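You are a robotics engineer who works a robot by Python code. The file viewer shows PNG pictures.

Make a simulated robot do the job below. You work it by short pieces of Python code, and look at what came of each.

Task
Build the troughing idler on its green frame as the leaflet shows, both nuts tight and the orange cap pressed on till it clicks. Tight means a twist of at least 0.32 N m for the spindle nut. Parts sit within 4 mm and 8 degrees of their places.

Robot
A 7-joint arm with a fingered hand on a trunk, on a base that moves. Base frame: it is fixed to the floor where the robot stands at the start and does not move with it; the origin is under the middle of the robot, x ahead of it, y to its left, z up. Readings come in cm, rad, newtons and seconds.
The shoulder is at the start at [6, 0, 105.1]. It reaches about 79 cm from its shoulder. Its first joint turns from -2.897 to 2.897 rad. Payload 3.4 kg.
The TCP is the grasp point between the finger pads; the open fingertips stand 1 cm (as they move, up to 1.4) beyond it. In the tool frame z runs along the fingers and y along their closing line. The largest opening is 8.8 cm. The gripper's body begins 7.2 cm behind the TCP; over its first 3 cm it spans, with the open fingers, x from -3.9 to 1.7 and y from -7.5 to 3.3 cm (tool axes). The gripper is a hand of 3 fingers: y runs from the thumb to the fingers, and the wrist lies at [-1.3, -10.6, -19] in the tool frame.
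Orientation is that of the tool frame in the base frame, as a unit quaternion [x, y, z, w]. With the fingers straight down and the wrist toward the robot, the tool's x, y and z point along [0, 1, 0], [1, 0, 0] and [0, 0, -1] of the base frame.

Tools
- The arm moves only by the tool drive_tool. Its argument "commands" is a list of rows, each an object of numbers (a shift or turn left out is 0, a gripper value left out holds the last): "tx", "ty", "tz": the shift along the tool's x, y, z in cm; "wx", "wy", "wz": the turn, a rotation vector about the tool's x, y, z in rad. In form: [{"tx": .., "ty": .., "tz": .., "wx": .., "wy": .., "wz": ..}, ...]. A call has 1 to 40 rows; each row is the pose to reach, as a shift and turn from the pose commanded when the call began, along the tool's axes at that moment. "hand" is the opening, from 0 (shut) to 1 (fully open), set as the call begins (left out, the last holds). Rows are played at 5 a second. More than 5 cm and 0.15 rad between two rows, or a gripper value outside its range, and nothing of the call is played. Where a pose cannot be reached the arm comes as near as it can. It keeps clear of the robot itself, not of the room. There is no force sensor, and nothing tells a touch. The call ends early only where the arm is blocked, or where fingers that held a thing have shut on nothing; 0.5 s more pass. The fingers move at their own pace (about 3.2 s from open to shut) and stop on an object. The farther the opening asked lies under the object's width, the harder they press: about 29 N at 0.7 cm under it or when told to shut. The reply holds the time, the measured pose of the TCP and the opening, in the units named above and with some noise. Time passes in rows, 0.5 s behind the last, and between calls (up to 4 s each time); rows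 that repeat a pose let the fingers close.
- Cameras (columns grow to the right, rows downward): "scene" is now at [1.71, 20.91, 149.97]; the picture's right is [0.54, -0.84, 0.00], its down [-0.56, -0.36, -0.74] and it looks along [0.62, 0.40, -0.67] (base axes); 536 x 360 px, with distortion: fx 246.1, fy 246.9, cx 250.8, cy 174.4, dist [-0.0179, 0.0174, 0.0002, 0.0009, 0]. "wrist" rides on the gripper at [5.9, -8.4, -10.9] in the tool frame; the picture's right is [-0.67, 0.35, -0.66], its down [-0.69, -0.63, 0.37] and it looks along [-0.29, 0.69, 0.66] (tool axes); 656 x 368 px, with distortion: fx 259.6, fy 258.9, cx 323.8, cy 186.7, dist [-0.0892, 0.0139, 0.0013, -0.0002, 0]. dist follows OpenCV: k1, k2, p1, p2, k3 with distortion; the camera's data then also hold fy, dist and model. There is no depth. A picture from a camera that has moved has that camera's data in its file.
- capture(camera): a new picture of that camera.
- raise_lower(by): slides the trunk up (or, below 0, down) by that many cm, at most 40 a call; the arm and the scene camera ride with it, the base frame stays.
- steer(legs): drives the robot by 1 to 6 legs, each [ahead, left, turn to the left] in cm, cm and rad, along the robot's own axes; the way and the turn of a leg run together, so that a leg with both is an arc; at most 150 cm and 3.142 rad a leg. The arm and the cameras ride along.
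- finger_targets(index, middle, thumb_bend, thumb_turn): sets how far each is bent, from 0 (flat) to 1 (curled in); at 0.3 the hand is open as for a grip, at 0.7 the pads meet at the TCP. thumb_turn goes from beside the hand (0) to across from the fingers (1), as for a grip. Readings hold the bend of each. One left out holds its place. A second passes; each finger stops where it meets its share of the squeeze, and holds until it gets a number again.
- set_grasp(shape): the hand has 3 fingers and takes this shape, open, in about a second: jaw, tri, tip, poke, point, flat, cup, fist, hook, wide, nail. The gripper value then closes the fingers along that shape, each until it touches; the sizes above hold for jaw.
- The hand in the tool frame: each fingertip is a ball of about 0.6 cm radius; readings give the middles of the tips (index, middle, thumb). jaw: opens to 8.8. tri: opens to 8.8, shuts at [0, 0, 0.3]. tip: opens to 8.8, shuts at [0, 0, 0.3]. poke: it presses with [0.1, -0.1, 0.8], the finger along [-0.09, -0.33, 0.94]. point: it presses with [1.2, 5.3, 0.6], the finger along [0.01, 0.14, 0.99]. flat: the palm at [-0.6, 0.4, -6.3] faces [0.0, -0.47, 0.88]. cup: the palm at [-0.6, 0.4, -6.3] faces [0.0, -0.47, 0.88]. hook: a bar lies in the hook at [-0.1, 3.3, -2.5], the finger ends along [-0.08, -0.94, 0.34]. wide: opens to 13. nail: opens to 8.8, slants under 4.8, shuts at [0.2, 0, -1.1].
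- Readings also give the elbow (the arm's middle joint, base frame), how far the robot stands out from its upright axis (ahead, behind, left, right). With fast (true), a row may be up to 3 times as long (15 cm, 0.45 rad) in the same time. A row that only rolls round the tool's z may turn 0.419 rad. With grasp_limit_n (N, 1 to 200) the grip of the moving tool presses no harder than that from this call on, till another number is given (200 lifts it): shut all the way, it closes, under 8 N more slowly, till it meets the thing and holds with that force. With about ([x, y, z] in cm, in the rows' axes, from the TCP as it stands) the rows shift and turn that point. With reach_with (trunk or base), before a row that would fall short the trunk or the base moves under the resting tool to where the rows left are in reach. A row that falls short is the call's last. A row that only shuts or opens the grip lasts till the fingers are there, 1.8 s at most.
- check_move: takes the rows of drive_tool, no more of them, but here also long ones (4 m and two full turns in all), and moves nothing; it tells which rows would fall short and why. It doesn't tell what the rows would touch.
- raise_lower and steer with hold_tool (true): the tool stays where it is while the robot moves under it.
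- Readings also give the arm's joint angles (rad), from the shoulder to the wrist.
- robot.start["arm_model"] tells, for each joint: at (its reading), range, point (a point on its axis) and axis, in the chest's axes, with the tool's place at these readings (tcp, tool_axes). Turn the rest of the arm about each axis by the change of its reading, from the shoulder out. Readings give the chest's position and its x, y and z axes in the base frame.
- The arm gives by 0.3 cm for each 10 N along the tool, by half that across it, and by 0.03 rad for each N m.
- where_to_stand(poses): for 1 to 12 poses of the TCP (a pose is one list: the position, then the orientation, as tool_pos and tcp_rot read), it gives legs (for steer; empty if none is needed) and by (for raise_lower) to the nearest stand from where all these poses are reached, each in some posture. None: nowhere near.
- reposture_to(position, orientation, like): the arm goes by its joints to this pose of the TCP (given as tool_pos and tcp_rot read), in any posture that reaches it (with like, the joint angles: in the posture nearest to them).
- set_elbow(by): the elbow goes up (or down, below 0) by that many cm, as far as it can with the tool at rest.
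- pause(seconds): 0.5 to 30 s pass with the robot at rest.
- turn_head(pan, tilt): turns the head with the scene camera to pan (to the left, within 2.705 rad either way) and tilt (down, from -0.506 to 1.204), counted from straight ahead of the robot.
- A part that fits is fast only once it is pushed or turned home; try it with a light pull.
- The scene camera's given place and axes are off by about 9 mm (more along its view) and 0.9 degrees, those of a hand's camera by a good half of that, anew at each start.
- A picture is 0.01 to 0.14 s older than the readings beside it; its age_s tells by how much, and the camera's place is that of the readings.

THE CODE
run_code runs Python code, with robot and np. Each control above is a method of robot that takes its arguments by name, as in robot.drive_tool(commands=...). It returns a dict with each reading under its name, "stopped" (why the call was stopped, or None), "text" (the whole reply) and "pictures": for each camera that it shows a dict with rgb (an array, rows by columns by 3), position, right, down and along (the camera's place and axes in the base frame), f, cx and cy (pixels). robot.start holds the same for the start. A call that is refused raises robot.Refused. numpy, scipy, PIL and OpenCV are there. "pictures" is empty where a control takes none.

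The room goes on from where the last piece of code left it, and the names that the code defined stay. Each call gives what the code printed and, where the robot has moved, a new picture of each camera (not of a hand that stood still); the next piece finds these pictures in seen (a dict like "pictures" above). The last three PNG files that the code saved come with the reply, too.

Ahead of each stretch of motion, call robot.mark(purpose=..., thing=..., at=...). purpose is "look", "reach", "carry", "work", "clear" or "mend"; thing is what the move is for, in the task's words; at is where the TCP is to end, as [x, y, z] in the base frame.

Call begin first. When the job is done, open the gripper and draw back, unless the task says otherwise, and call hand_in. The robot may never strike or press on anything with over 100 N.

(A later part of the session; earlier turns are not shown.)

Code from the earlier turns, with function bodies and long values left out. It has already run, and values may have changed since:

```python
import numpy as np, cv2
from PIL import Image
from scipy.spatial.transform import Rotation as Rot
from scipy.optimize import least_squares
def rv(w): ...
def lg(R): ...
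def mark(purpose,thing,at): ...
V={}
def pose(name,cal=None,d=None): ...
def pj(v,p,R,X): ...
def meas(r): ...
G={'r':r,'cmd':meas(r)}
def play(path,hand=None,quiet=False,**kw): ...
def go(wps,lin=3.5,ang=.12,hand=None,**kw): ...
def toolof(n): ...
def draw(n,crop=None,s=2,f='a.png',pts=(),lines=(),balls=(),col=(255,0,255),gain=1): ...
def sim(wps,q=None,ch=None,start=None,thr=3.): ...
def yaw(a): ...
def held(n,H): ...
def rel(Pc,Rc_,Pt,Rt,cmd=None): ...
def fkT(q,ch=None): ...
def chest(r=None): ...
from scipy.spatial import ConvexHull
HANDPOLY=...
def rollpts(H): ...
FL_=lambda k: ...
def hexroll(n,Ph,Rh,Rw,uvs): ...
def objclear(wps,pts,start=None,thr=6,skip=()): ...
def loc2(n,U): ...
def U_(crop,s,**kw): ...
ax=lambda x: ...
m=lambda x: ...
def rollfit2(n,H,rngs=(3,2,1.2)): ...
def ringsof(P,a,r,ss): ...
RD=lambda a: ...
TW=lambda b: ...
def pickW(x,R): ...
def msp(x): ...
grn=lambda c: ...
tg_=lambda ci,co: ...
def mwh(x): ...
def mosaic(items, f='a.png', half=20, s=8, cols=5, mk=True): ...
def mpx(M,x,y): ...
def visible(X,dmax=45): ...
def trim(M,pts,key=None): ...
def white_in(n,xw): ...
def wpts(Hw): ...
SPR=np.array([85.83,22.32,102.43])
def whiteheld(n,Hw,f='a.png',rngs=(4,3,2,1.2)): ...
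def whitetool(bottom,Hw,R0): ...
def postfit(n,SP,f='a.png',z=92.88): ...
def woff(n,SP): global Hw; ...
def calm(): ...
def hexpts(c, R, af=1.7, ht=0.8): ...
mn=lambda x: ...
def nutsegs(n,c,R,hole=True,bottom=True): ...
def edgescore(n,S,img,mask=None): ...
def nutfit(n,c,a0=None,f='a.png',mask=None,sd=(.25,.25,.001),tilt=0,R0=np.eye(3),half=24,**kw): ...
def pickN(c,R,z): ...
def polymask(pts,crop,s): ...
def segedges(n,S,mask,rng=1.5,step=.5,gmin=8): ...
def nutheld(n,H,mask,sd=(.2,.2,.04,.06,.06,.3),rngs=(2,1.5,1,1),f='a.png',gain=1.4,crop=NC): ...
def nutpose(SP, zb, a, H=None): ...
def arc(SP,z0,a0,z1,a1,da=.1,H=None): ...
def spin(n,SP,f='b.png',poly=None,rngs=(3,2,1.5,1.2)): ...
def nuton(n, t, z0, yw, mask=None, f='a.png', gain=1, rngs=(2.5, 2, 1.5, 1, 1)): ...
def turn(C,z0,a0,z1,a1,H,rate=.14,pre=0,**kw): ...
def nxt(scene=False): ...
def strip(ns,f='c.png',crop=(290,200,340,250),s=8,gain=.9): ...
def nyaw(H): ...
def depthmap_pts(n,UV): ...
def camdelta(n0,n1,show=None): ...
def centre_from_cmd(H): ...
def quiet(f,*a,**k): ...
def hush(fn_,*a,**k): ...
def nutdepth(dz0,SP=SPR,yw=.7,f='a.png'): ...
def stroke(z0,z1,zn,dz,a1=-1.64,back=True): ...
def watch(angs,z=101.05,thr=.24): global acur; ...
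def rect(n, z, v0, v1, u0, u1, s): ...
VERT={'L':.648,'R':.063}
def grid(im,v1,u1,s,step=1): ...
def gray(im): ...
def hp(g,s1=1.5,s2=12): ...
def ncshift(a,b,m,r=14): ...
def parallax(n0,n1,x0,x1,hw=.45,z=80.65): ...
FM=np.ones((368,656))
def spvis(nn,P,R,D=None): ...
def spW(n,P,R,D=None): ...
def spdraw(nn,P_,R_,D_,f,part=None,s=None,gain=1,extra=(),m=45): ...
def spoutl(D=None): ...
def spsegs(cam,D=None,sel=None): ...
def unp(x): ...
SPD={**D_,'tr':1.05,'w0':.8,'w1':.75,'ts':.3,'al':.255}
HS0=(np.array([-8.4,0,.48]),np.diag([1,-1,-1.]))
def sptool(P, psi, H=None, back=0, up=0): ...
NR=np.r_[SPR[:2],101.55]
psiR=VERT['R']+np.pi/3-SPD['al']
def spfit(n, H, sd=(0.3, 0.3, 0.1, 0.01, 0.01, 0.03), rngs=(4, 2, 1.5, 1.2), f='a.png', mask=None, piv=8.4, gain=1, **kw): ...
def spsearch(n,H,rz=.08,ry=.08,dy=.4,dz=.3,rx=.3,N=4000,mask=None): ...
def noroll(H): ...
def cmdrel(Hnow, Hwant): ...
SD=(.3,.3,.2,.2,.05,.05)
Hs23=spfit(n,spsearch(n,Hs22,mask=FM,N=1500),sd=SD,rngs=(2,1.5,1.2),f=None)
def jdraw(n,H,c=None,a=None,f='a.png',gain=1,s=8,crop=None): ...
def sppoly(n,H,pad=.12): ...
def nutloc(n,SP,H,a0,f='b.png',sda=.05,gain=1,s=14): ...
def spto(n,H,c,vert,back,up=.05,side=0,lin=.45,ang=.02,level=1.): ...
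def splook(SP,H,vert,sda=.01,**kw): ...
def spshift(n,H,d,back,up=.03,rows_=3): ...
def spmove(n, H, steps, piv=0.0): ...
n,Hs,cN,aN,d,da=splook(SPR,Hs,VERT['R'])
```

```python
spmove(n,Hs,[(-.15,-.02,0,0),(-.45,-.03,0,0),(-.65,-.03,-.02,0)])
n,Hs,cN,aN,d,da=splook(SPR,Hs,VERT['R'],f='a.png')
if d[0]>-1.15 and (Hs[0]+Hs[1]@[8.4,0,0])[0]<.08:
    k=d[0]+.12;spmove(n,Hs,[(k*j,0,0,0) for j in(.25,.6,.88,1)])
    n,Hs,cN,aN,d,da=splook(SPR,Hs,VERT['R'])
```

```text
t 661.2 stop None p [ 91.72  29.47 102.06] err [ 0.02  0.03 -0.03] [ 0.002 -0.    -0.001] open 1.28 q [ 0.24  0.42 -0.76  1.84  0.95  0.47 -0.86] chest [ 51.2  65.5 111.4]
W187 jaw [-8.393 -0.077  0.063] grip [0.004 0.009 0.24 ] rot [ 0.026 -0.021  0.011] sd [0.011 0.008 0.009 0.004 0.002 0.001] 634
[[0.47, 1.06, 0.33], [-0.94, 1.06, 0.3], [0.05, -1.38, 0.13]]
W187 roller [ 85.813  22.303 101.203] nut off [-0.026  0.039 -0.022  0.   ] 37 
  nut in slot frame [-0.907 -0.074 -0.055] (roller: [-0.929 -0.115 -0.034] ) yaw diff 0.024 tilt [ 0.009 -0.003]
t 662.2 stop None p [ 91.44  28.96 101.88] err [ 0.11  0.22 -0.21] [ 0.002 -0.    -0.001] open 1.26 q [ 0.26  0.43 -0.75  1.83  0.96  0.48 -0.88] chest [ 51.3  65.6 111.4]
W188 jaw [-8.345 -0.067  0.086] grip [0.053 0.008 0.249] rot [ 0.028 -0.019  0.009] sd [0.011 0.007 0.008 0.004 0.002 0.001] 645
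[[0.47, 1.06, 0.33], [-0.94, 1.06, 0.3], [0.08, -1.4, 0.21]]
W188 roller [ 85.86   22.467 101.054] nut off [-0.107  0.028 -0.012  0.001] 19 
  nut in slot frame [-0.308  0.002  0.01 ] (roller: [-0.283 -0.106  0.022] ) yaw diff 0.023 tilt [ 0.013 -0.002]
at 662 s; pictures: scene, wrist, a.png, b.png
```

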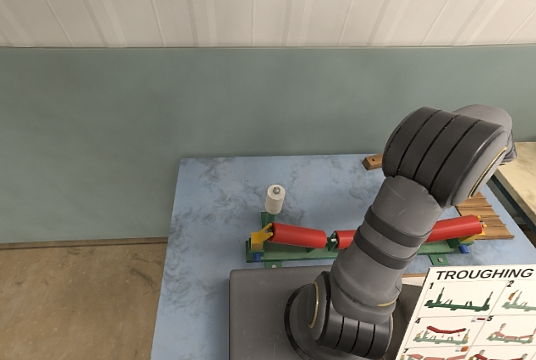

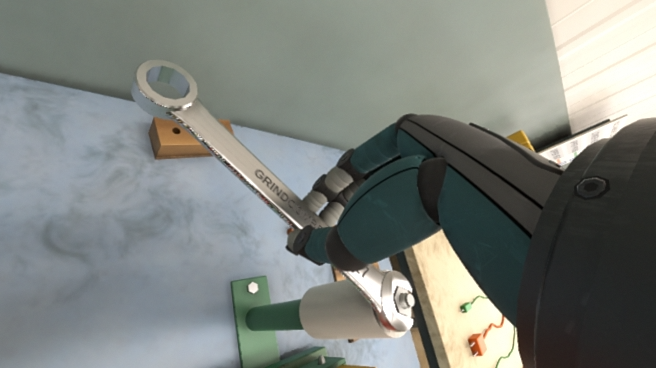

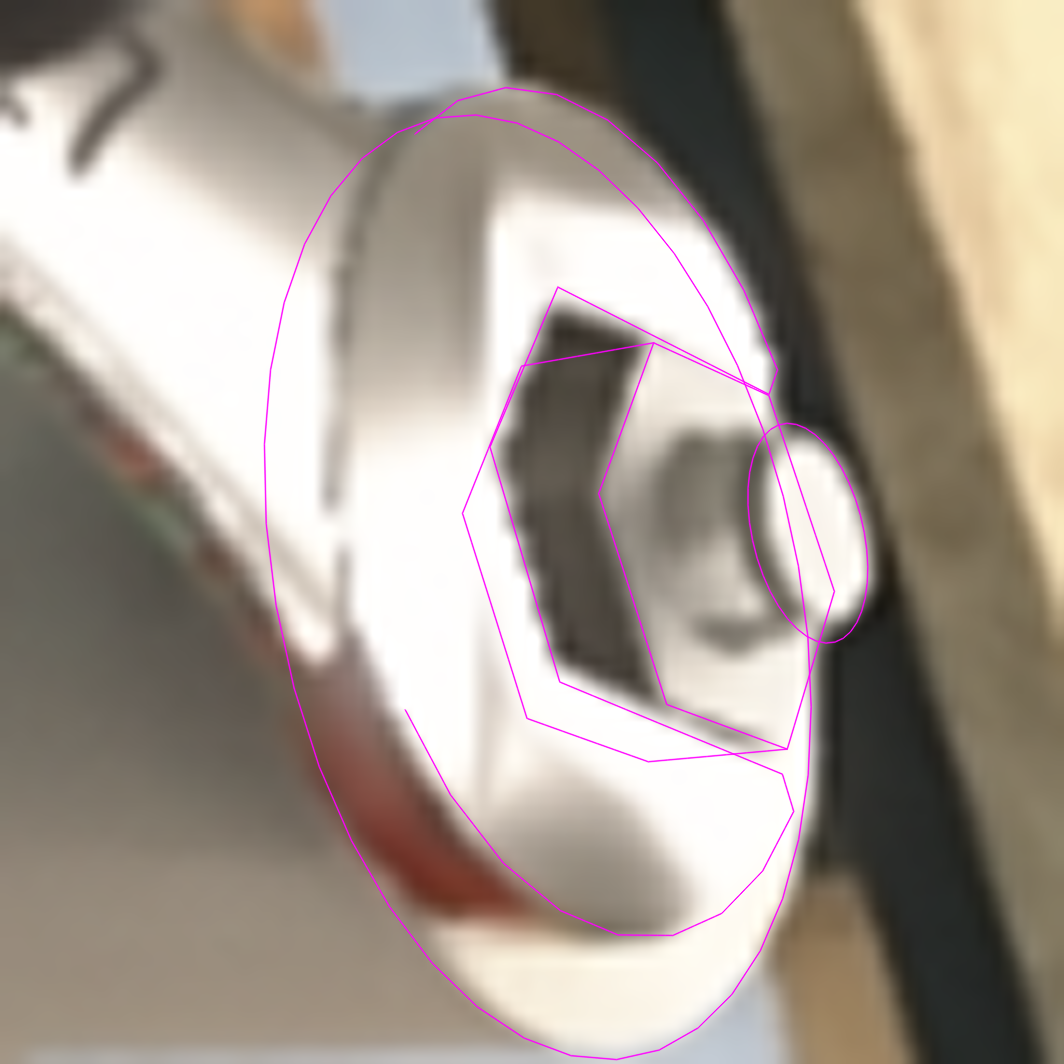

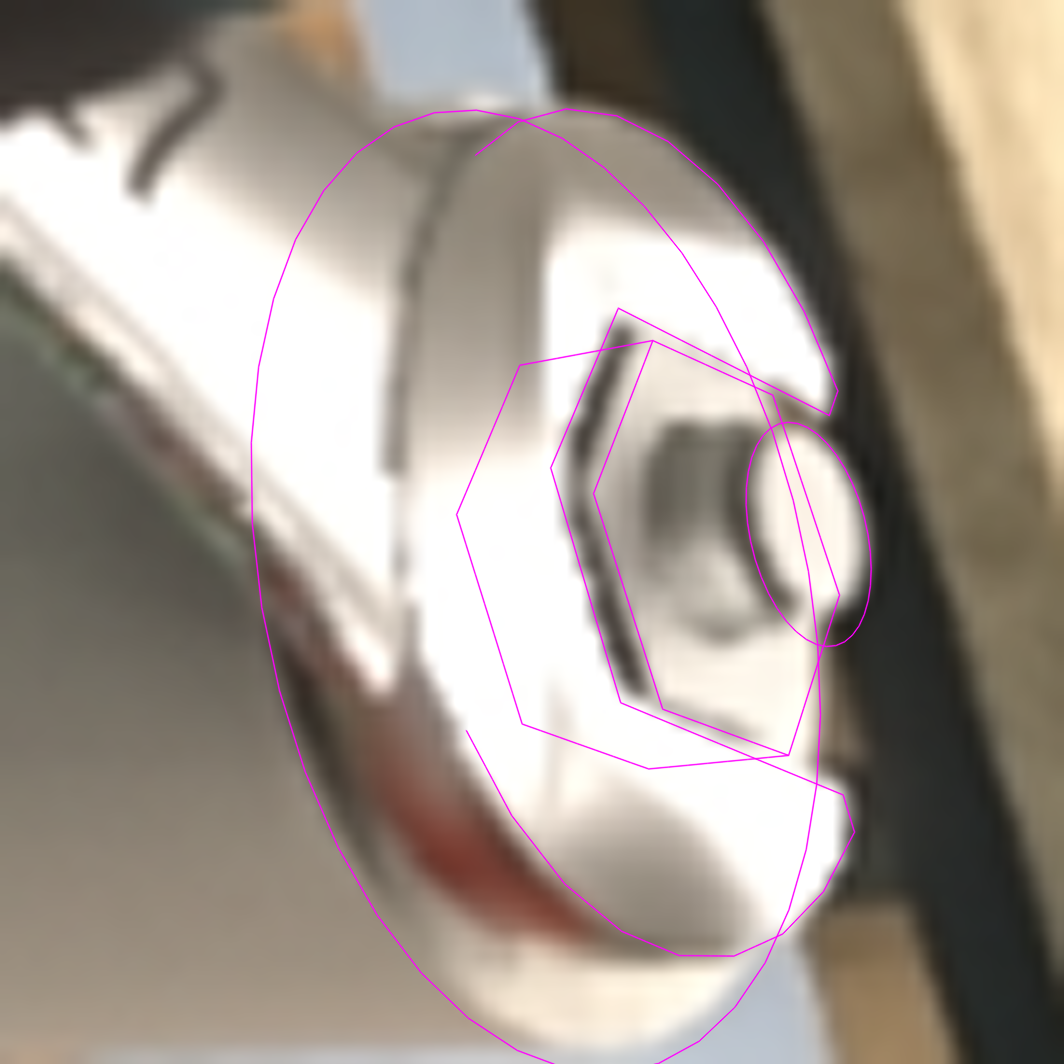

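```python
def camd(n0,n1,H0,H1):
    # true motion of the hand between two views (tool frame of n0) against the commanded one
    g=[cv2.cvtColor(V[n]['rgb'],cv2.COLOR_RGB2GRAY).astype(np.float32) for n in(n0,n1)]
    mk=np.full(g[0].shape,255,np.uint8);cv2.fillPoly(mk,[np.int32(HANDPOLY)],0);cv2.circle(mk,(310,225),45,0,-1)
    for nn,H in((n0,H0),(n1,H1)):
        if H is None: continue
        c,R=held(nn,H);X=np.array([[x,y,z] for x in(-2.6,20) for y in(-2.4,2.4) for z in(-.6,.6)])@R.T+c;U=pj(V[nn],*pose(nn),X);cv2.fillConvexPoly(mk,np.int32(U[ConvexHull(U).vertices]),0)
    mk=cv2.erode(mk,np.ones((17,17),np.uint8));mk[:8]=mk[-8:]=0;mk[:,:8]=0;mk[:,440:]=0
    g[1]*=g[0][mk>0].mean()/g[1][mk>0].mean();g=[np.clip(x,0,255).astype(np.uint8) for x in g]
    U0=cv2.goodFeaturesToTrack(g[0],250,.002,7,mask=mk,blockSize=7)[:,0].astype(float);X=depthmap_pts(n0,U0);p,R=toolof(n0);cp,cR=pose(n0);U0p=pj(V[n0],cp,cR,X)
    (pa,Ra),(pb,Rb)=V[n0]['cmd'],V[n1]['cmd'];xc=np.r_[Ra.T@(pb-pa),lg(Ra.T@Rb)]
    def fl(x): D=R@rv(x[3:])@R.T;return pj(V[n0],p+R@x[:3]+D@(cp-p),D@cR,X)-U0p
    Ug=U0+fl(xc);U1,st_,_=cv2.calcOpticalFlowPyrLK(g[0],g[1],np.float32(U0)[:,None],np.float32(Ug)[:,None].copy(),winSize=(15,15),maxLevel=1,criteria=(3,50,.001),flags=cv2.OPTFLOW_USE_INITIAL_FLOW)
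    U1=U1[:,0].astype(float);Ui=np.clip(np.round(U1).astype(int),0,[655,367]);ok=(st_[:,0]>0)&(mk[Ui[:,1],Ui[:,0]]>0)
    r=least_squares(lambda x:(fl(x)-(U1-U0))[ok].ravel()/.15,xc,loss='cauchy',x_scale=[1,1,1,.03,.03,.03]);sd=np.sqrt(np.diag(np.linalg.inv(r.jac.T@r.jac)))
    print('  lag',np.round(r.x[:3]-xc[:3],3),'mrad',np.round(1e3*(r.x[3:]-xc[3:]),1),'sd',np.round(sd[:3],3),int(ok.sum()),'med %.2f'%np.median(np.abs(r.fun*.15)));return r.x,xc
TT={}
def tstart(n,H,c): TT.update(n=n,H=H,Hl=H,cmd=G['cmd'],c=c+G['cmd'][0]-toolof(n)[0],a=0.,log=[])
def tturn(a1,SP,rate=.025,f='b.png'):
    p0,R0_=TT['cmd'];c=TT['c'];k=max(int(np.ceil(abs(a1-TT['a'])/rate)),2)
    ok=play([(c+yaw(a)@(p0-c),yaw(a)@R0_) for a in np.linspace(TT['a'],a1,k+1)[1:]],quiet=True);TT['a']=a1
    n=nxt();H=spfit(n,spsearch(n,TT['Hl'],mask=FM,N=1000,rx=.12,ry=.05,dz=.1,dy=.4),sd=SD,rngs=(2,1.5,1.2),f=None);TT['Hl']=H
    x,xc=camd(TT['n'],n,TT['H'],H);yw=lambda H:lg(H[1]@HS0[1])[2];gy=lambda H:(H[0]+H[1]@[8.4,0,0])
    print('  hand turned %.3f, spanner turned %.3f'%(x[5],x[5]+yw(H)-yw(TT['H'])),'grip gave',np.round(gy(H)-gy(TT['H']),3),G['r']['fingertips']);TT['log'].append((n,a1,x,xc,H))
    if f: draw(n,(270,170,450,350),6,f)
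    return ok
mark('work','second nut',sptool(NR,psiR-.2,Hs)[0])
tstart(n,Hs,cN);tturn(-.08,SPR,f='a.png');tturn(-.13,SPR)
```

```text
W189 jaw [-8.315  0.097  0.076] grip [ 0.082 -0.026  0.285] rot [ 0.029 -0.025 -0.014] sd [0.011 0.007 0.008 0.004 0.002 0.001] 664
  lag [-0.061 -0.288  0.086] mrad [-3.8  0.8 -2. ] sd [0.017 0.025 0.014] 105 med 0.41
  hand turned 0.078, spanner turned 0.055 grip gave [ 0.028 -0.034  0.036] [[0.53, 0.99, 0.33], [-0.94, 1.06, 0.3], [-0.05, -1.51, 0.23]]
W190 jaw [-8.327  0.047  0.074] grip [ 0.069 -0.043  0.287] rot [ 0.029 -0.025 -0.01 ] sd [0.011 0.007 0.008 0.004 0.002 0.001] 653
  lag [ 0.04  -0.42   0.093] mrad [-10.2  -3.6  -5.6] sd [0.033 0.027 0.016] 97 med 0.93
  hand turned 0.124, spanner turned 0.105 grip gave [ 0.016 -0.05   0.038] [[0.53, 0.99, 0.33], [-0.94, 1.06, 0.3], [-0.05, -1.51, 0.23]]
at 664 s; pictures: scene, wrist, a.png, b.png
```

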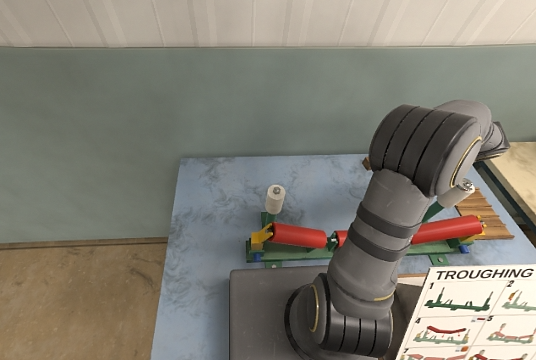

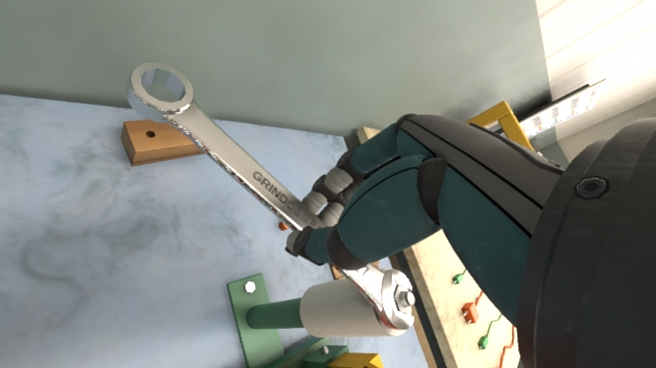

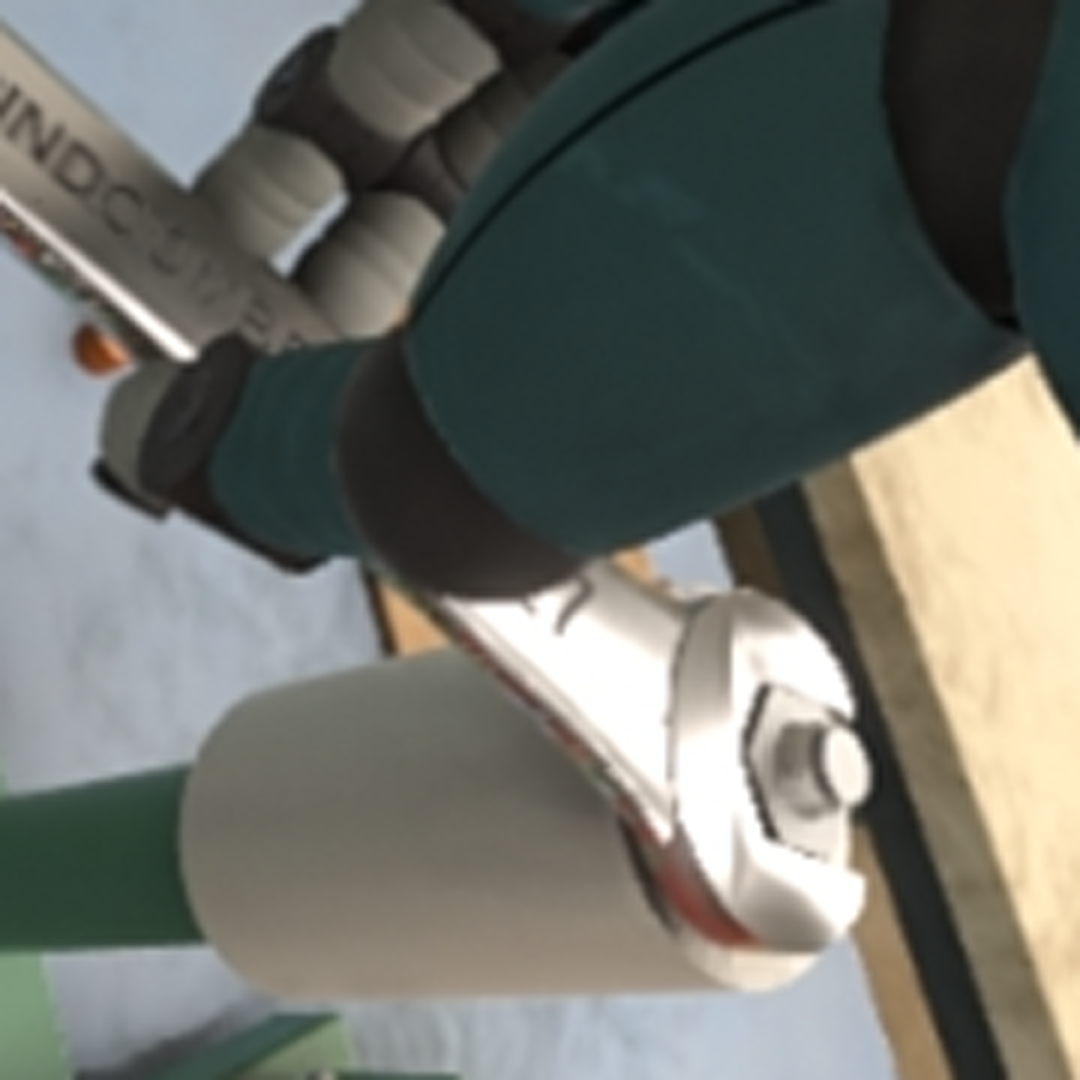

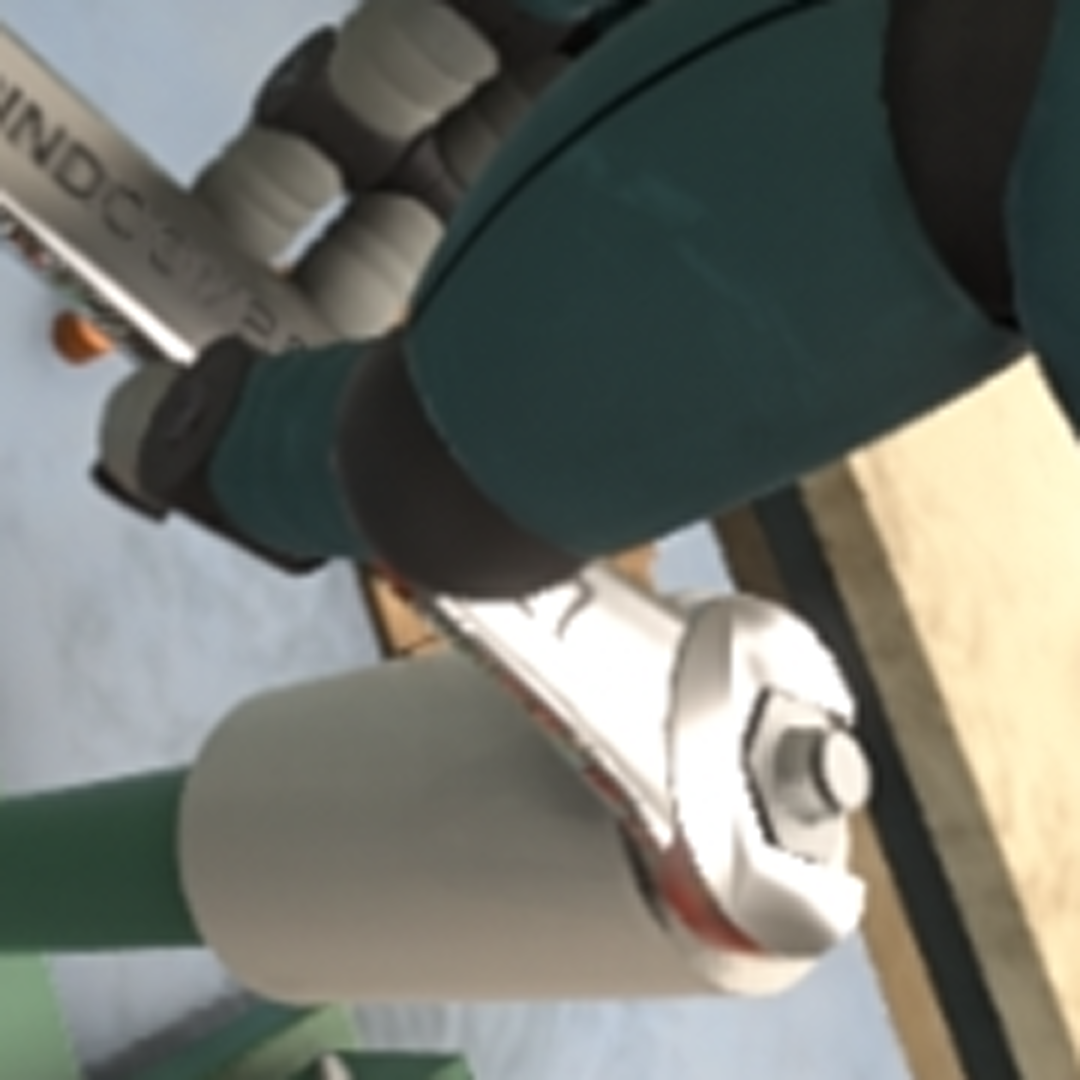

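```python
def tturn(a1,SP,rate=.025,f='b.png'):
    p0,R0_=TT['cmd'];c=TT['c'];k=max(int(np.ceil(abs(a1-TT['a'])/rate)),2);Hp=TT['Hl'];npv=TT['log'][-1][0] if TT['log'] else TT['n']
    ok=play([(c+yaw(a)@(p0-c),yaw(a)@R0_) for a in np.linspace(TT['a'],a1,k+1)[1:]],quiet=True);TT['a']=a1
    n=nxt();H=hush(spfit,n,spsearch(n,Hp,mask=FM,N=1000,rx=.12,ry=.05,dz=.1,dy=.4),sd=SD,rngs=(2,1.5,1.2),f=None);TT['Hl']=H
    yw=lambda H:lg(H[1]@HS0[1])[2];gy=lambda H:(H[0]+H[1]@[8.4,0,0]);print(n,'a %.2f'%a1,'jaw',H[0],'rot',lg(H[1]@HS0[1]),'grip gave',np.round(gy(H)-gy(TT['H']),3),G['r']['fingertips'])
    x,xc=camd(npv,n,Hp,H);print('  step: hand %.3f, spanner %.3f'%(x[5],x[5]+yw(H)-yw(Hp)));TT['log'].append((n,a1,x,xc,H))
    if f: draw(n,(270,170,450,350),6,f)
    return -(gy(H)-gy(TT['H']))[1] if ok else 9
for a in(-.17,-.21,-.25):
    if tturn(a,SPR)>.15: break
```

```text
W191 a -0.17 jaw [-8.321  0.144 -0.011] rot [ 0.035 -0.035 -0.023] grip gave [ 0.018 -0.064  0.034] [[0.53, 0.99, 0.33], [-0.94, 1.06, 0.3], [-0.05, -1.51, 0.23]]
  lag [-0.036 -0.069  0.063] mrad [-1.6  4.9  4. ] sd [0.014 0.016 0.008] 113 med 0.20
  step: hand 0.044, spanner 0.031
W192 a -0.21 jaw [-8.333  0.152  0.069] rot [ 0.033 -0.028 -0.023] grip gave [ 0.008 -0.053  0.05 ] [[0.67, 0.98, 0.38], [-0.94, 1.06, 0.3], [-0.05, -1.51, 0.23]]
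  lag [-0.001 -0.017 -0.06 ] mrad [ 0.  -0.8  0.6] sd [0.02  0.013 0.011] 125 med 0.23
  step: hand 0.041, spanner 0.041
W193 a -0.25 jaw [-8.326  0.126  0.04 ] rot [ 0.03  -0.031 -0.02 ] grip gave [ 0.015 -0.055  0.049] [[0.67, 0.98, 0.38], [-0.94, 1.06, 0.3], [-0.05, -1.51, 0.23]]
  lag [-0.022 -0.048  0.048] mrad [ 2.2 -1.2 -7.8] sd [0.016 0.01  0.008] 114 med 0.20
  step: hand 0.032, spanner 0.035
at 667 s; pictures: scene, wrist, b.png
```

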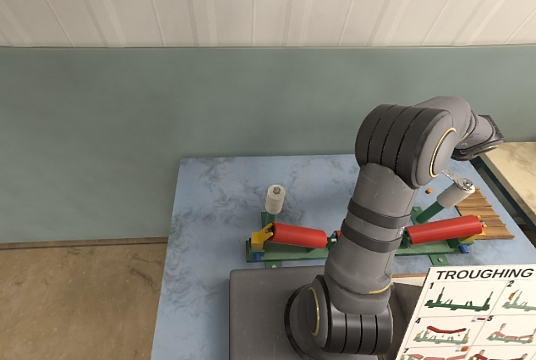

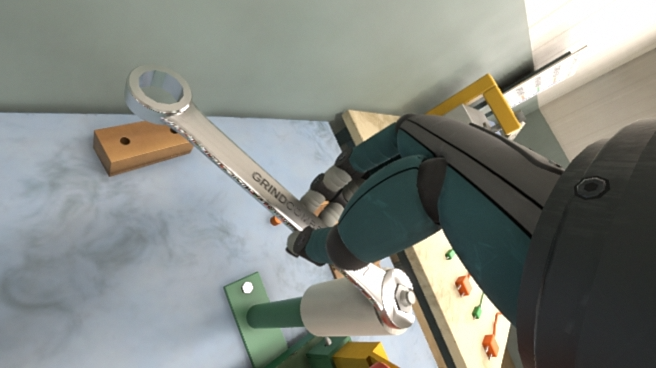

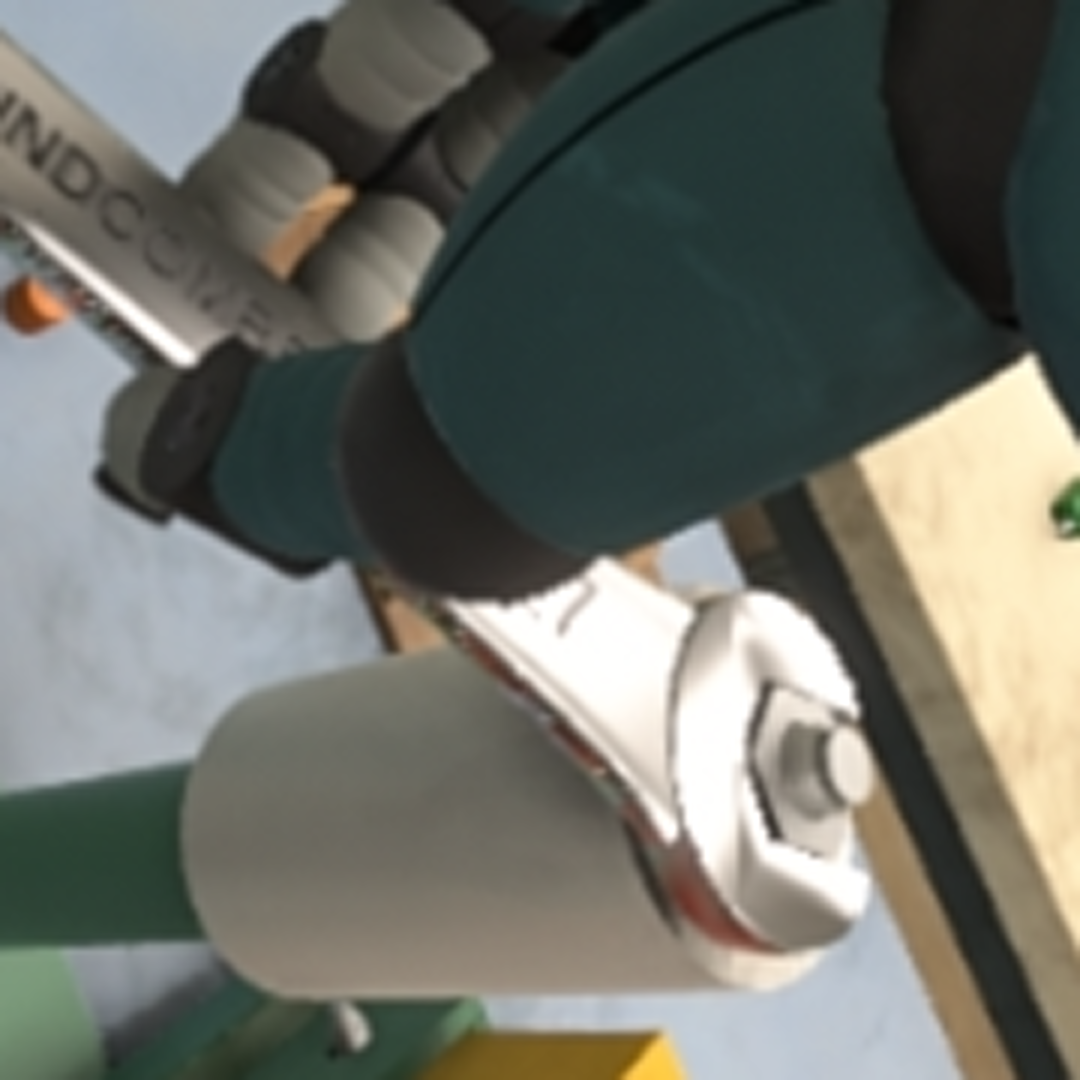

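```python
draw('W193',(275,105,475,285),6,'a.png',gain=2.2)
def bigdiff(n0,n1,crop=(275,105,475,285)):
    g=[gray(V[n]['rgb'])[crop[1]:crop[3],crop[0]:crop[2]] for n in(n0,n1)];g=[x/np.median(x[60:120,90:130])*70 for x in g]
    return cv2.resize(np.clip(np.dstack([g[0],g[1],g[1]]),0,255).astype(np.uint8),None,fx=3,fy=3,interpolation=cv2.INTER_CUBIC)
Image.fromarray(np.vstack([np.hstack([bigdiff('W179','W181'),bigdiff('W188','W189')]),np.hstack([bigdiff('W189','W191'),bigdiff('W191','W193')])])).save('b.png')
for k in range(178,194): r=V['W%d'%k]['r'];print(k,r['opening'],r['bend'])
```

```text
178 1.38 [0.65, 0.65, 0.63, 1.0]
179 1.37 [0.65, 0.65, 0.63, 1.0]
180 1.22 [0.66, 0.65, 0.63, 1.0]
181 1.22 [0.66, 0.65, 0.63, 1.0]
182 1.22 [0.66, 0.65, 0.63, 1.0]
183 1.28 [0.66, 0.66, 0.63, 1.0]
184 1.28 [0.66, 0.66, 0.63, 1.0]
185 1.28 [0.66, 0.66, 0.63, 1.0]
186 1.28 [0.66, 0.66, 0.63, 1.0]
187 1.28 [0.66, 0.66, 0.62, 1.0]
188 1.26 [0.66, 0.66, 0.62, 1.0]
189 1.16 [0.66, 0.66, 0.63, 1.0]
190 1.15 [0.67, 0.66, 0.63, 1.0]
191 1.15 [0.67, 0.66, 0.63, 1.0]
192 1.11 [0.66, 0.66, 0.63, 1.0]
193 1.11 [0.66, 0.66, 0.63, 1.0]
at 667 s; pictures: a.png, b.png
```

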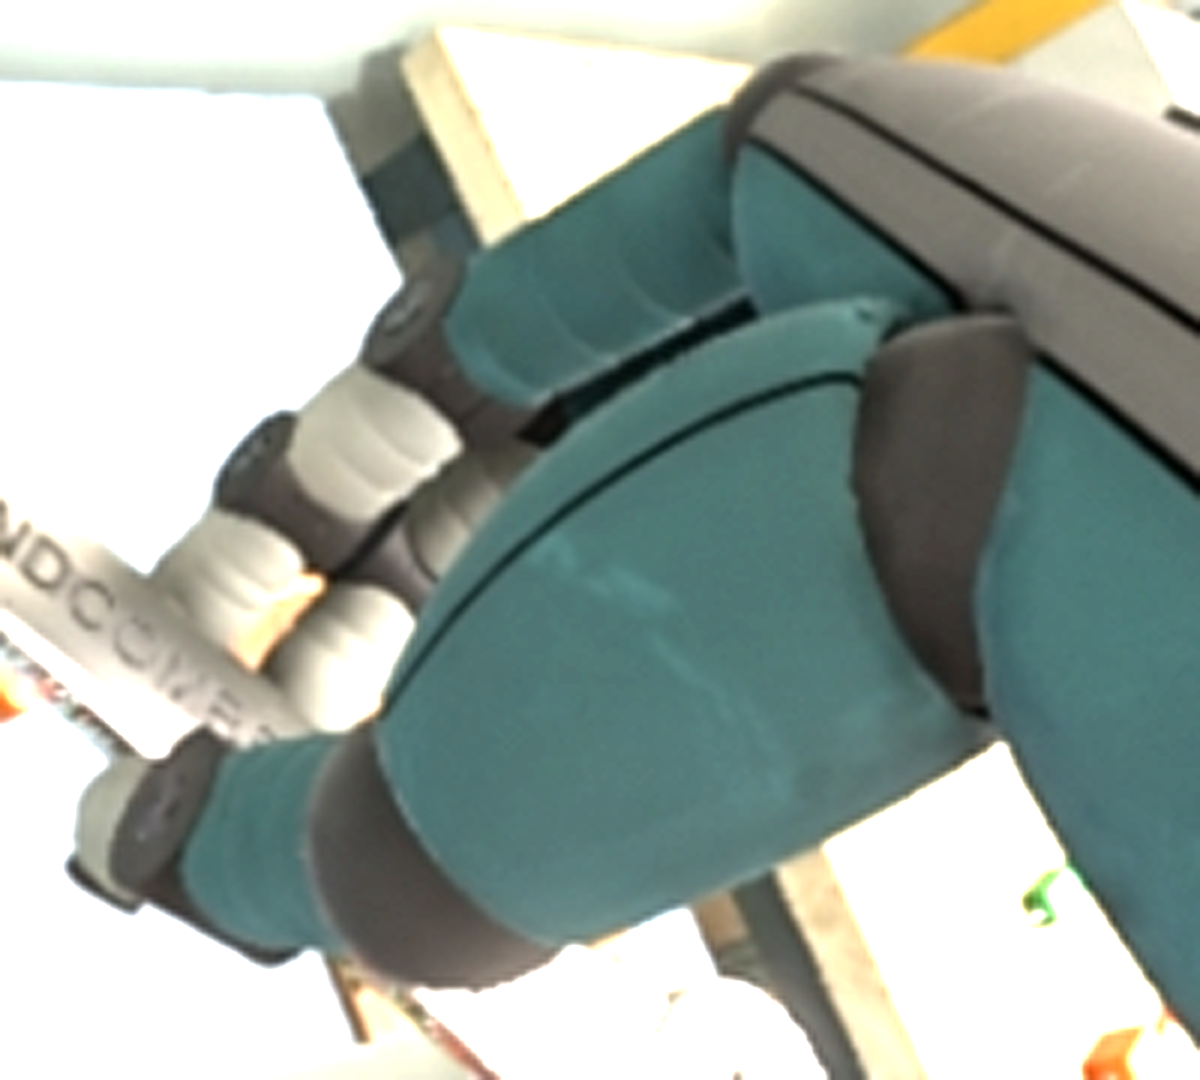

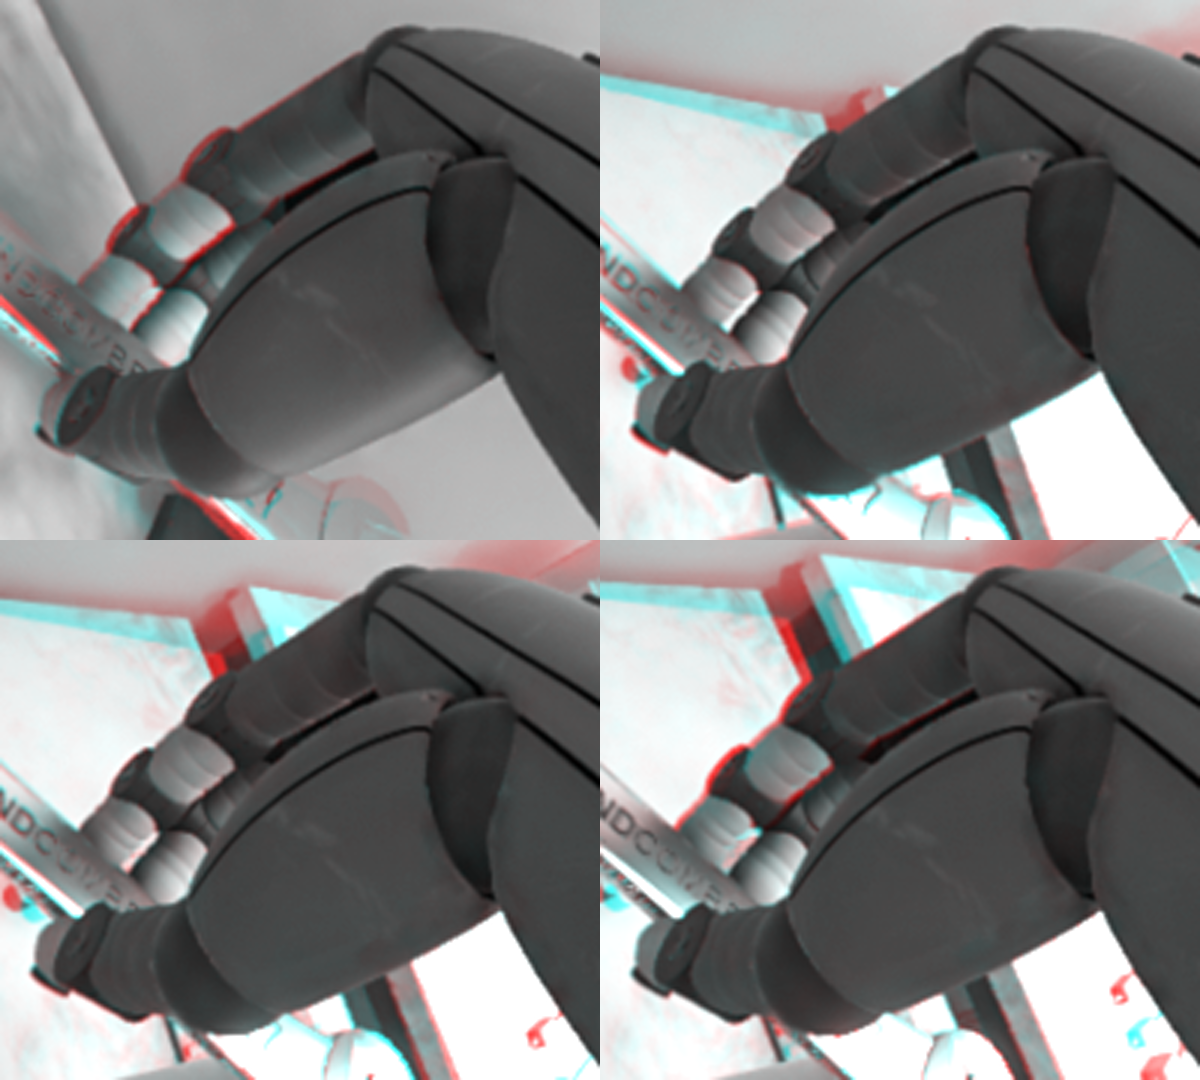

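```python
p0,R0_=TT['cmd'];c=TT['c']
sim([(c+yaw(a)@(p0-c),yaw(a)@R0_) for a in(-.4,-.6,-.8,-1.0)],thr=5)
def tsum():
    Hp=TT['H'];cy=0;cs=0;cl=0;yw=lambda H:lg(H[1]@HS0[1])[2]
    for n,a,x,xc,H in TT['log']:
        cy+=x[5]-xc[5];cl+=xc[1]-x[1];cs+=x[5]+yw(H)-yw(Hp);Hp=H
        print('  a %.2f spanner %.3f armlag %.3f (cam %.3f) gave %.3f roll %.3f open %.2f'%(a,cs,H[0][1]-TT['H'][0][1]-8.4*cy,cl,-((H[0]+H[1]@[8.4,0,0])-(TT['H'][0]+TT['H'][1]@[8.4,0,0]))[1],lg(H[1]@HS0[1])[0],V[n]['r']['opening']))
for a in(-.29,-.33,-.37):
    g_=tturn(a,SPR)
    if g_>.13 or TT['Hl'][0][1]>.3 or abs(lg(TT['Hl'][1]@HS0[1])[0])>.1: break
tsum()
```

```text
0 [ 93.4  26.  102.1] [ 0.02  0.69 -1.04  1.67  0.81  0.5  -0.21] sw -0.60 dq 0.08  {}
1 [ 94.   24.4 102.1] [-0.01  0.86 -1.17  1.55  0.79  0.61  0.1 ] sw -0.80 dq 0.08  {}
2 [ 94.2  22.7 102.1] [ 0.01  1.02 -1.26  1.41  0.76  0.75  0.38] sw -0.97 dq 0.07  {}
3 [ 94.1  20.9 102.1] [ 0.08  1.15 -1.33  1.24  0.73  0.91  0.64] sw -1.12 dq 0.07  {}
W194 a -0.29 jaw [-8.322  0.172  0.086] rot [ 0.037 -0.026 -0.026] grip gave [ 0.019 -0.058  0.054] [[0.67, 0.98, 0.38], [-0.94, 1.06, 0.3], [-0.05, -1.51, 0.23]]
  lag [-0.071 -0.001 -0.092] mrad [-4.1  6.4  5.6] sd [0.021 0.01  0.014] 110 med 0.24
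  step: hand 0.046, spanner 0.040
W195 a -0.33 jaw [-8.31   0.238  0.06 ] rot [ 0.035 -0.03  -0.035] grip gave [ 0.027 -0.07   0.056] [[0.67, 0.98, 0.38], [-0.94, 1.06, 0.3], [-0.05, -1.51, 0.23]]
  lag [-0.051 -0.068  0.065] mrad [-0.8 -2.1 -0.3] sd [0.014 0.007 0.009] 188 med 0.22
  step: hand 0.040, spanner 0.030
W196 a -0.37 jaw [-8.309  0.268  0.107] rot [ 0.032 -0.025 -0.042] grip gave [ 0.028 -0.092  0.062] [[0.69, 0.88, 0.3], [-0.94, 1.06, 0.3], [-0.05, -1.51, 0.23]]
  lag [-0.03  -0.048 -0.039] mrad [ 6.8  0.9 -1.1] sd [0.014 0.007 0.01 ] 172 med 0.23
  step: hand 0.039, spanner 0.033
  a -0.08 spanner 0.055 armlag 0.181 (cam 0.288) gave 0.034 roll 0.029 open 1.16
  a -0.13 spanner 0.183 armlag 0.177 (cam 0.708) gave 0.050 roll 0.029 open 1.15
  a -0.17 spanner 0.214 armlag 0.240 (cam 0.777) gave 0.064 roll 0.035 open 1.15
  a -0.21 spanner 0.255 armlag 0.243 (cam 0.794) gave 0.053 roll 0.033 open 1.11
  a -0.25 spanner 0.290 armlag 0.283 (cam 0.841) gave 0.055 roll 0.030 open 1.11
  a -0.29 spanner 0.329 armlag 0.282 (cam 0.843) gave 0.058 roll 0.037 open 1.11
  a -0.33 spanner 0.360 armlag 0.350 (cam 0.911) gave 0.070 roll 0.035 open 1.11
  a -0.37 spanner 0.392 armlag 0.389 (cam 0.958) gave 0.092 roll 0.032 open 1.11
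at 670 s; pictures: scene, wrist, b.png
```

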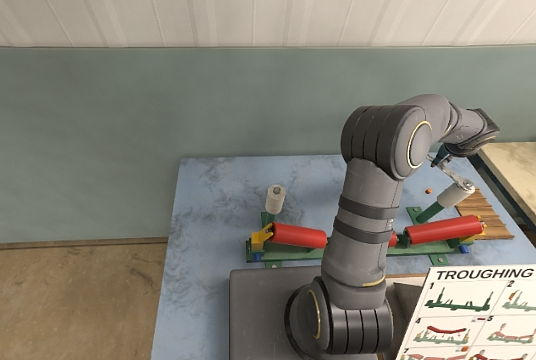

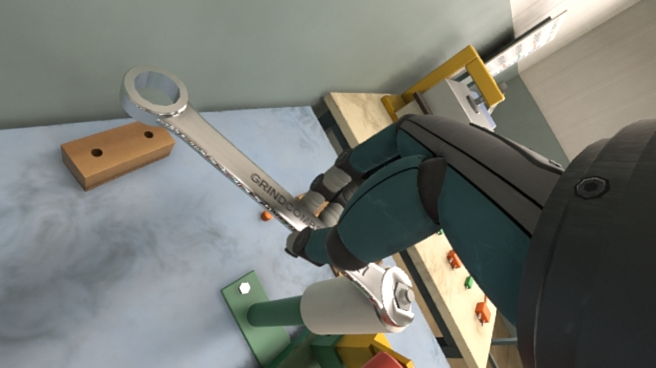

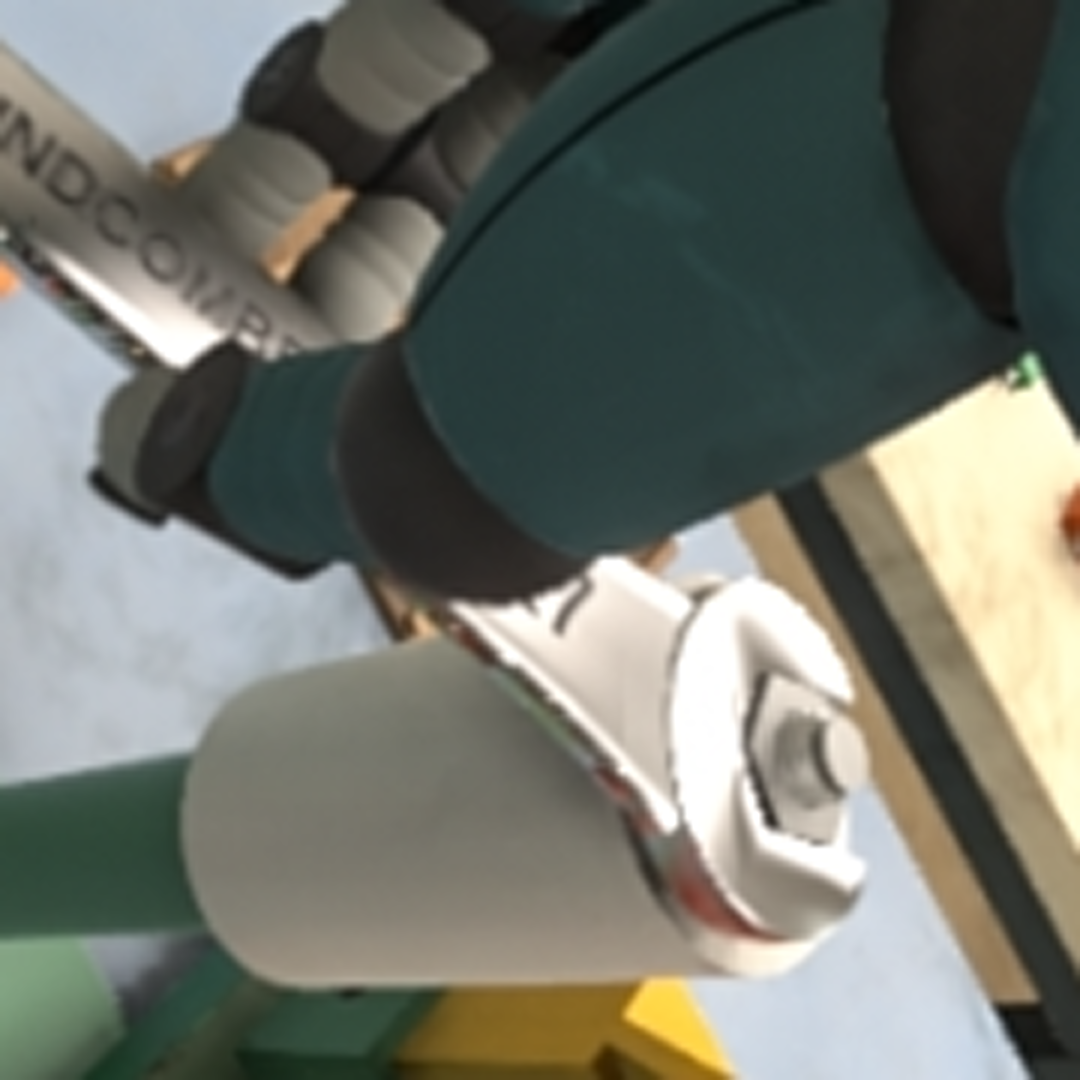

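```python
def errs(ks):
    for k in ks:
        nn='W%d'%k;r=V[nn]['r'];pc,Rc_=V[nn]['cmd'];q=np.array(r['joint angles']);pf,Rf=fkT(q,CH0)
        print(nn,'tool',np.round(Rc_.T@(meas(r)[0]-pc),2),'cam',np.round(Rc_.T@(toolof(nn)[0]-pc),2),'fk',np.round(Rc_.T@(pf-pc),2),np.round(1e3*lg(Rc_.T@Rf)),np.round(1e3*lg(Rc_.T@meas(r)[1])))
cs=[chest(V['W%d'%k]['r']) for k in range(163,197)];CH0=(np.mean([c[0] for c in cs],0),Rot.from_matrix([c[1] for c in cs]).mean().as_matrix())
errs(range(182,197))
```

```text
W182 tool [-0.03  0.03 -0.04] cam [-0.06  0.08 -0.02] fk [0.   0.23 0.01] [ 3. -2.  2.] [ 4. -1.  4.]
W183 tool [ 0.04  0.03 -0.02] cam [0.16 0.14 0.03] fk [0.11 0.19 0.13] [ 4. -6. -1.] [ 1. -3. -0.]
W184 tool [ 0.08 -0.12  0.08] cam [0.18 0.   0.12] fk [0.23 0.03 0.14] [ 1. -1.  0.] [ 2. -0. -0.]
W185 tool [ 0.03 -0.16  0.14] cam [ 0.01 -0.07  0.15] fk [0.05 0.03 0.15] [ 0. -3.  0.] [ 0. -4. -0.]
W186 tool [ 0.12 -0.05  0.1 ] cam [ 0.2  -0.03  0.04] fk [0.15 0.02 0.12] [-0. -1.  1.] [2. 2. 2.]
W187 tool [ 0.04 -0.01  0.03] cam [ 0.02  0.1  -0.07] fk [0.13 0.18 0.07] [-1.  1.  1.] [2. 2. 1.]
W188 tool [ 0.23 -0.07  0.21] cam [ 0.26 -0.02  0.11] fk [0.26 0.09 0.15] [ 2.  1. -2.] [2. 2. 1.]
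W189 tool [ 0.15 -0.17  0.06] cam [ 0.25 -0.22  0.12] fk [ 0.16 -0.07  0.12] [ 3. -0. -1.] [ 2.  0. -1.]
W190 tool [ 0.25 -0.21  0.11] cam [ 0.15 -0.13  0.07] fk [ 0.24 -0.02  0.11] [ 3. -1. -4.] [ 3.  1. -3.]
W191 tool [ 0.17 -0.18  0.22] cam [ 0.09 -0.13  0.14] fk [ 0.3  -0.11  0.24] [3. 4. 1.] [-2.  3.  1.]
W192 tool [ 0.18 -0.25  0.13] cam [ 0.23 -0.14  0.11] fk [ 0.25 -0.08  0.18] [4. 0. 1.] [ 1. -0.  2.]
W193 tool [ 0.12 -0.35  0.12] cam [ 0.22 -0.24  0.15] fk [ 0.23 -0.07  0.13] [ 4. -1. -4.] [ 7. -1. -6.]
W194 tool [ 0.16 -0.25 -0.09] cam [ 0.18 -0.18  0.11] fk [ 0.31 -0.11  0.15] [2. 2. 0.] [1. 3. 0.]
W195 tool [ 0.21 -0.31  0.18] cam [ 0.08 -0.25  0.09] fk [ 0.22 -0.18  0.21] [ 2. -3.  1.] [-1. -2.  4.]
W196 tool [ 0.21 -0.38  0.1 ] cam [ 0.22 -0.29  0.17] fk [ 0.15 -0.24  0.22] [ 9. -4.  1.] [ 7. -3.  4.]
at 670 s; pictures: none, as the robot has not moved
```

```python
tturn(-.34,SPR,f=None);tturn(-.285,SPR);tsum();errs(range(196,199))
```

```text
W197 a -0.34 jaw [-8.288  0.081  0.078] rot [ 0.03  -0.027 -0.018] grip gave [ 0.055 -0.08   0.056] [[0.69, 1.02, 0.33], [-0.94, 1.06, 0.3], [-0.05, -1.51, 0.23]]
  lag [0.004 0.19  0.038] mrad [-4.5 -0.2 -0. ] sd [0.014 0.006 0.01 ] 172 med 0.24
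  step: hand -0.030, spanner -0.006
W198 a -0.28 jaw [-8.274 -0.069  0.136] rot [ 0.026 -0.019  0.008] grip gave [ 0.071 -0.013  0.045] [[0.69, 1.02, 0.33], [-0.94, 1.06, 0.3], [0.11, -1.49, 0.3]]
  lag [0.053 0.142 0.029] mrad [-6.6 -6.7  1.7] sd [0.014 0.01  0.012] 160 med 0.35
  step: hand -0.053, spanner -0.028
  a -0.08 spanner 0.055 armlag 0.181 (cam 0.288) gave 0.034 roll 0.029 open 1.16
  a -0.13 spanner 0.183 armlag 0.177 (cam 0.708) gave 0.050 roll 0.029 open 1.15
  a -0.17 spanner 0.214 armlag 0.240 (cam 0.777) gave 0.064 roll 0.035 open 1.15
  a -0.21 spanner 0.255 armlag 0.243 (cam 0.794) gave 0.053 roll 0.033 open 1.11
  a -0.25 spanner 0.290 armlag 0.283 (cam 0.841) gave 0.055 roll 0.030 open 1.11
  a -0.29 spanner 0.329 armlag 0.282 (cam 0.843) gave 0.058 roll 0.037 open 1.11
  a -0.33 spanner 0.360 armlag 0.350 (cam 0.911) gave 0.070 roll 0.035 open 1.11
  a -0.37 spanner 0.392 armlag 0.389 (cam 0.958) gave 0.092 roll 0.032 open 1.11
  a -0.34 spanner 0.386 armlag 0.202 (cam 0.769) gave 0.080 roll 0.030 open 1.11
  a -0.28 spanner 0.359 armlag 0.037 (cam 0.626) gave 0.013 roll 0.026 open 1.15
W196 tool [ 0.21 -0.38  0.1 ] cam [ 0.22 -0.29  0.17] fk [ 0.15 -0.24  0.22] [ 9. -4.  1.] [ 7. -3.  4.]
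W197 tool [ 0.1  -0.33  0.09] cam [ 0.18 -0.05  0.1 ] fk [ 0.17 -0.05  0.17] [ 3. -2.  0.] [ 2. -1. -1.]
W198 tool [0.29 0.03 0.09] cam [ 0.28  0.02 -0.03] fk [0.18 0.09 0.19] [-2. -7.  1.] [-4. -6.  1.]
at 672 s; pictures: scene, wrist, b.png
```

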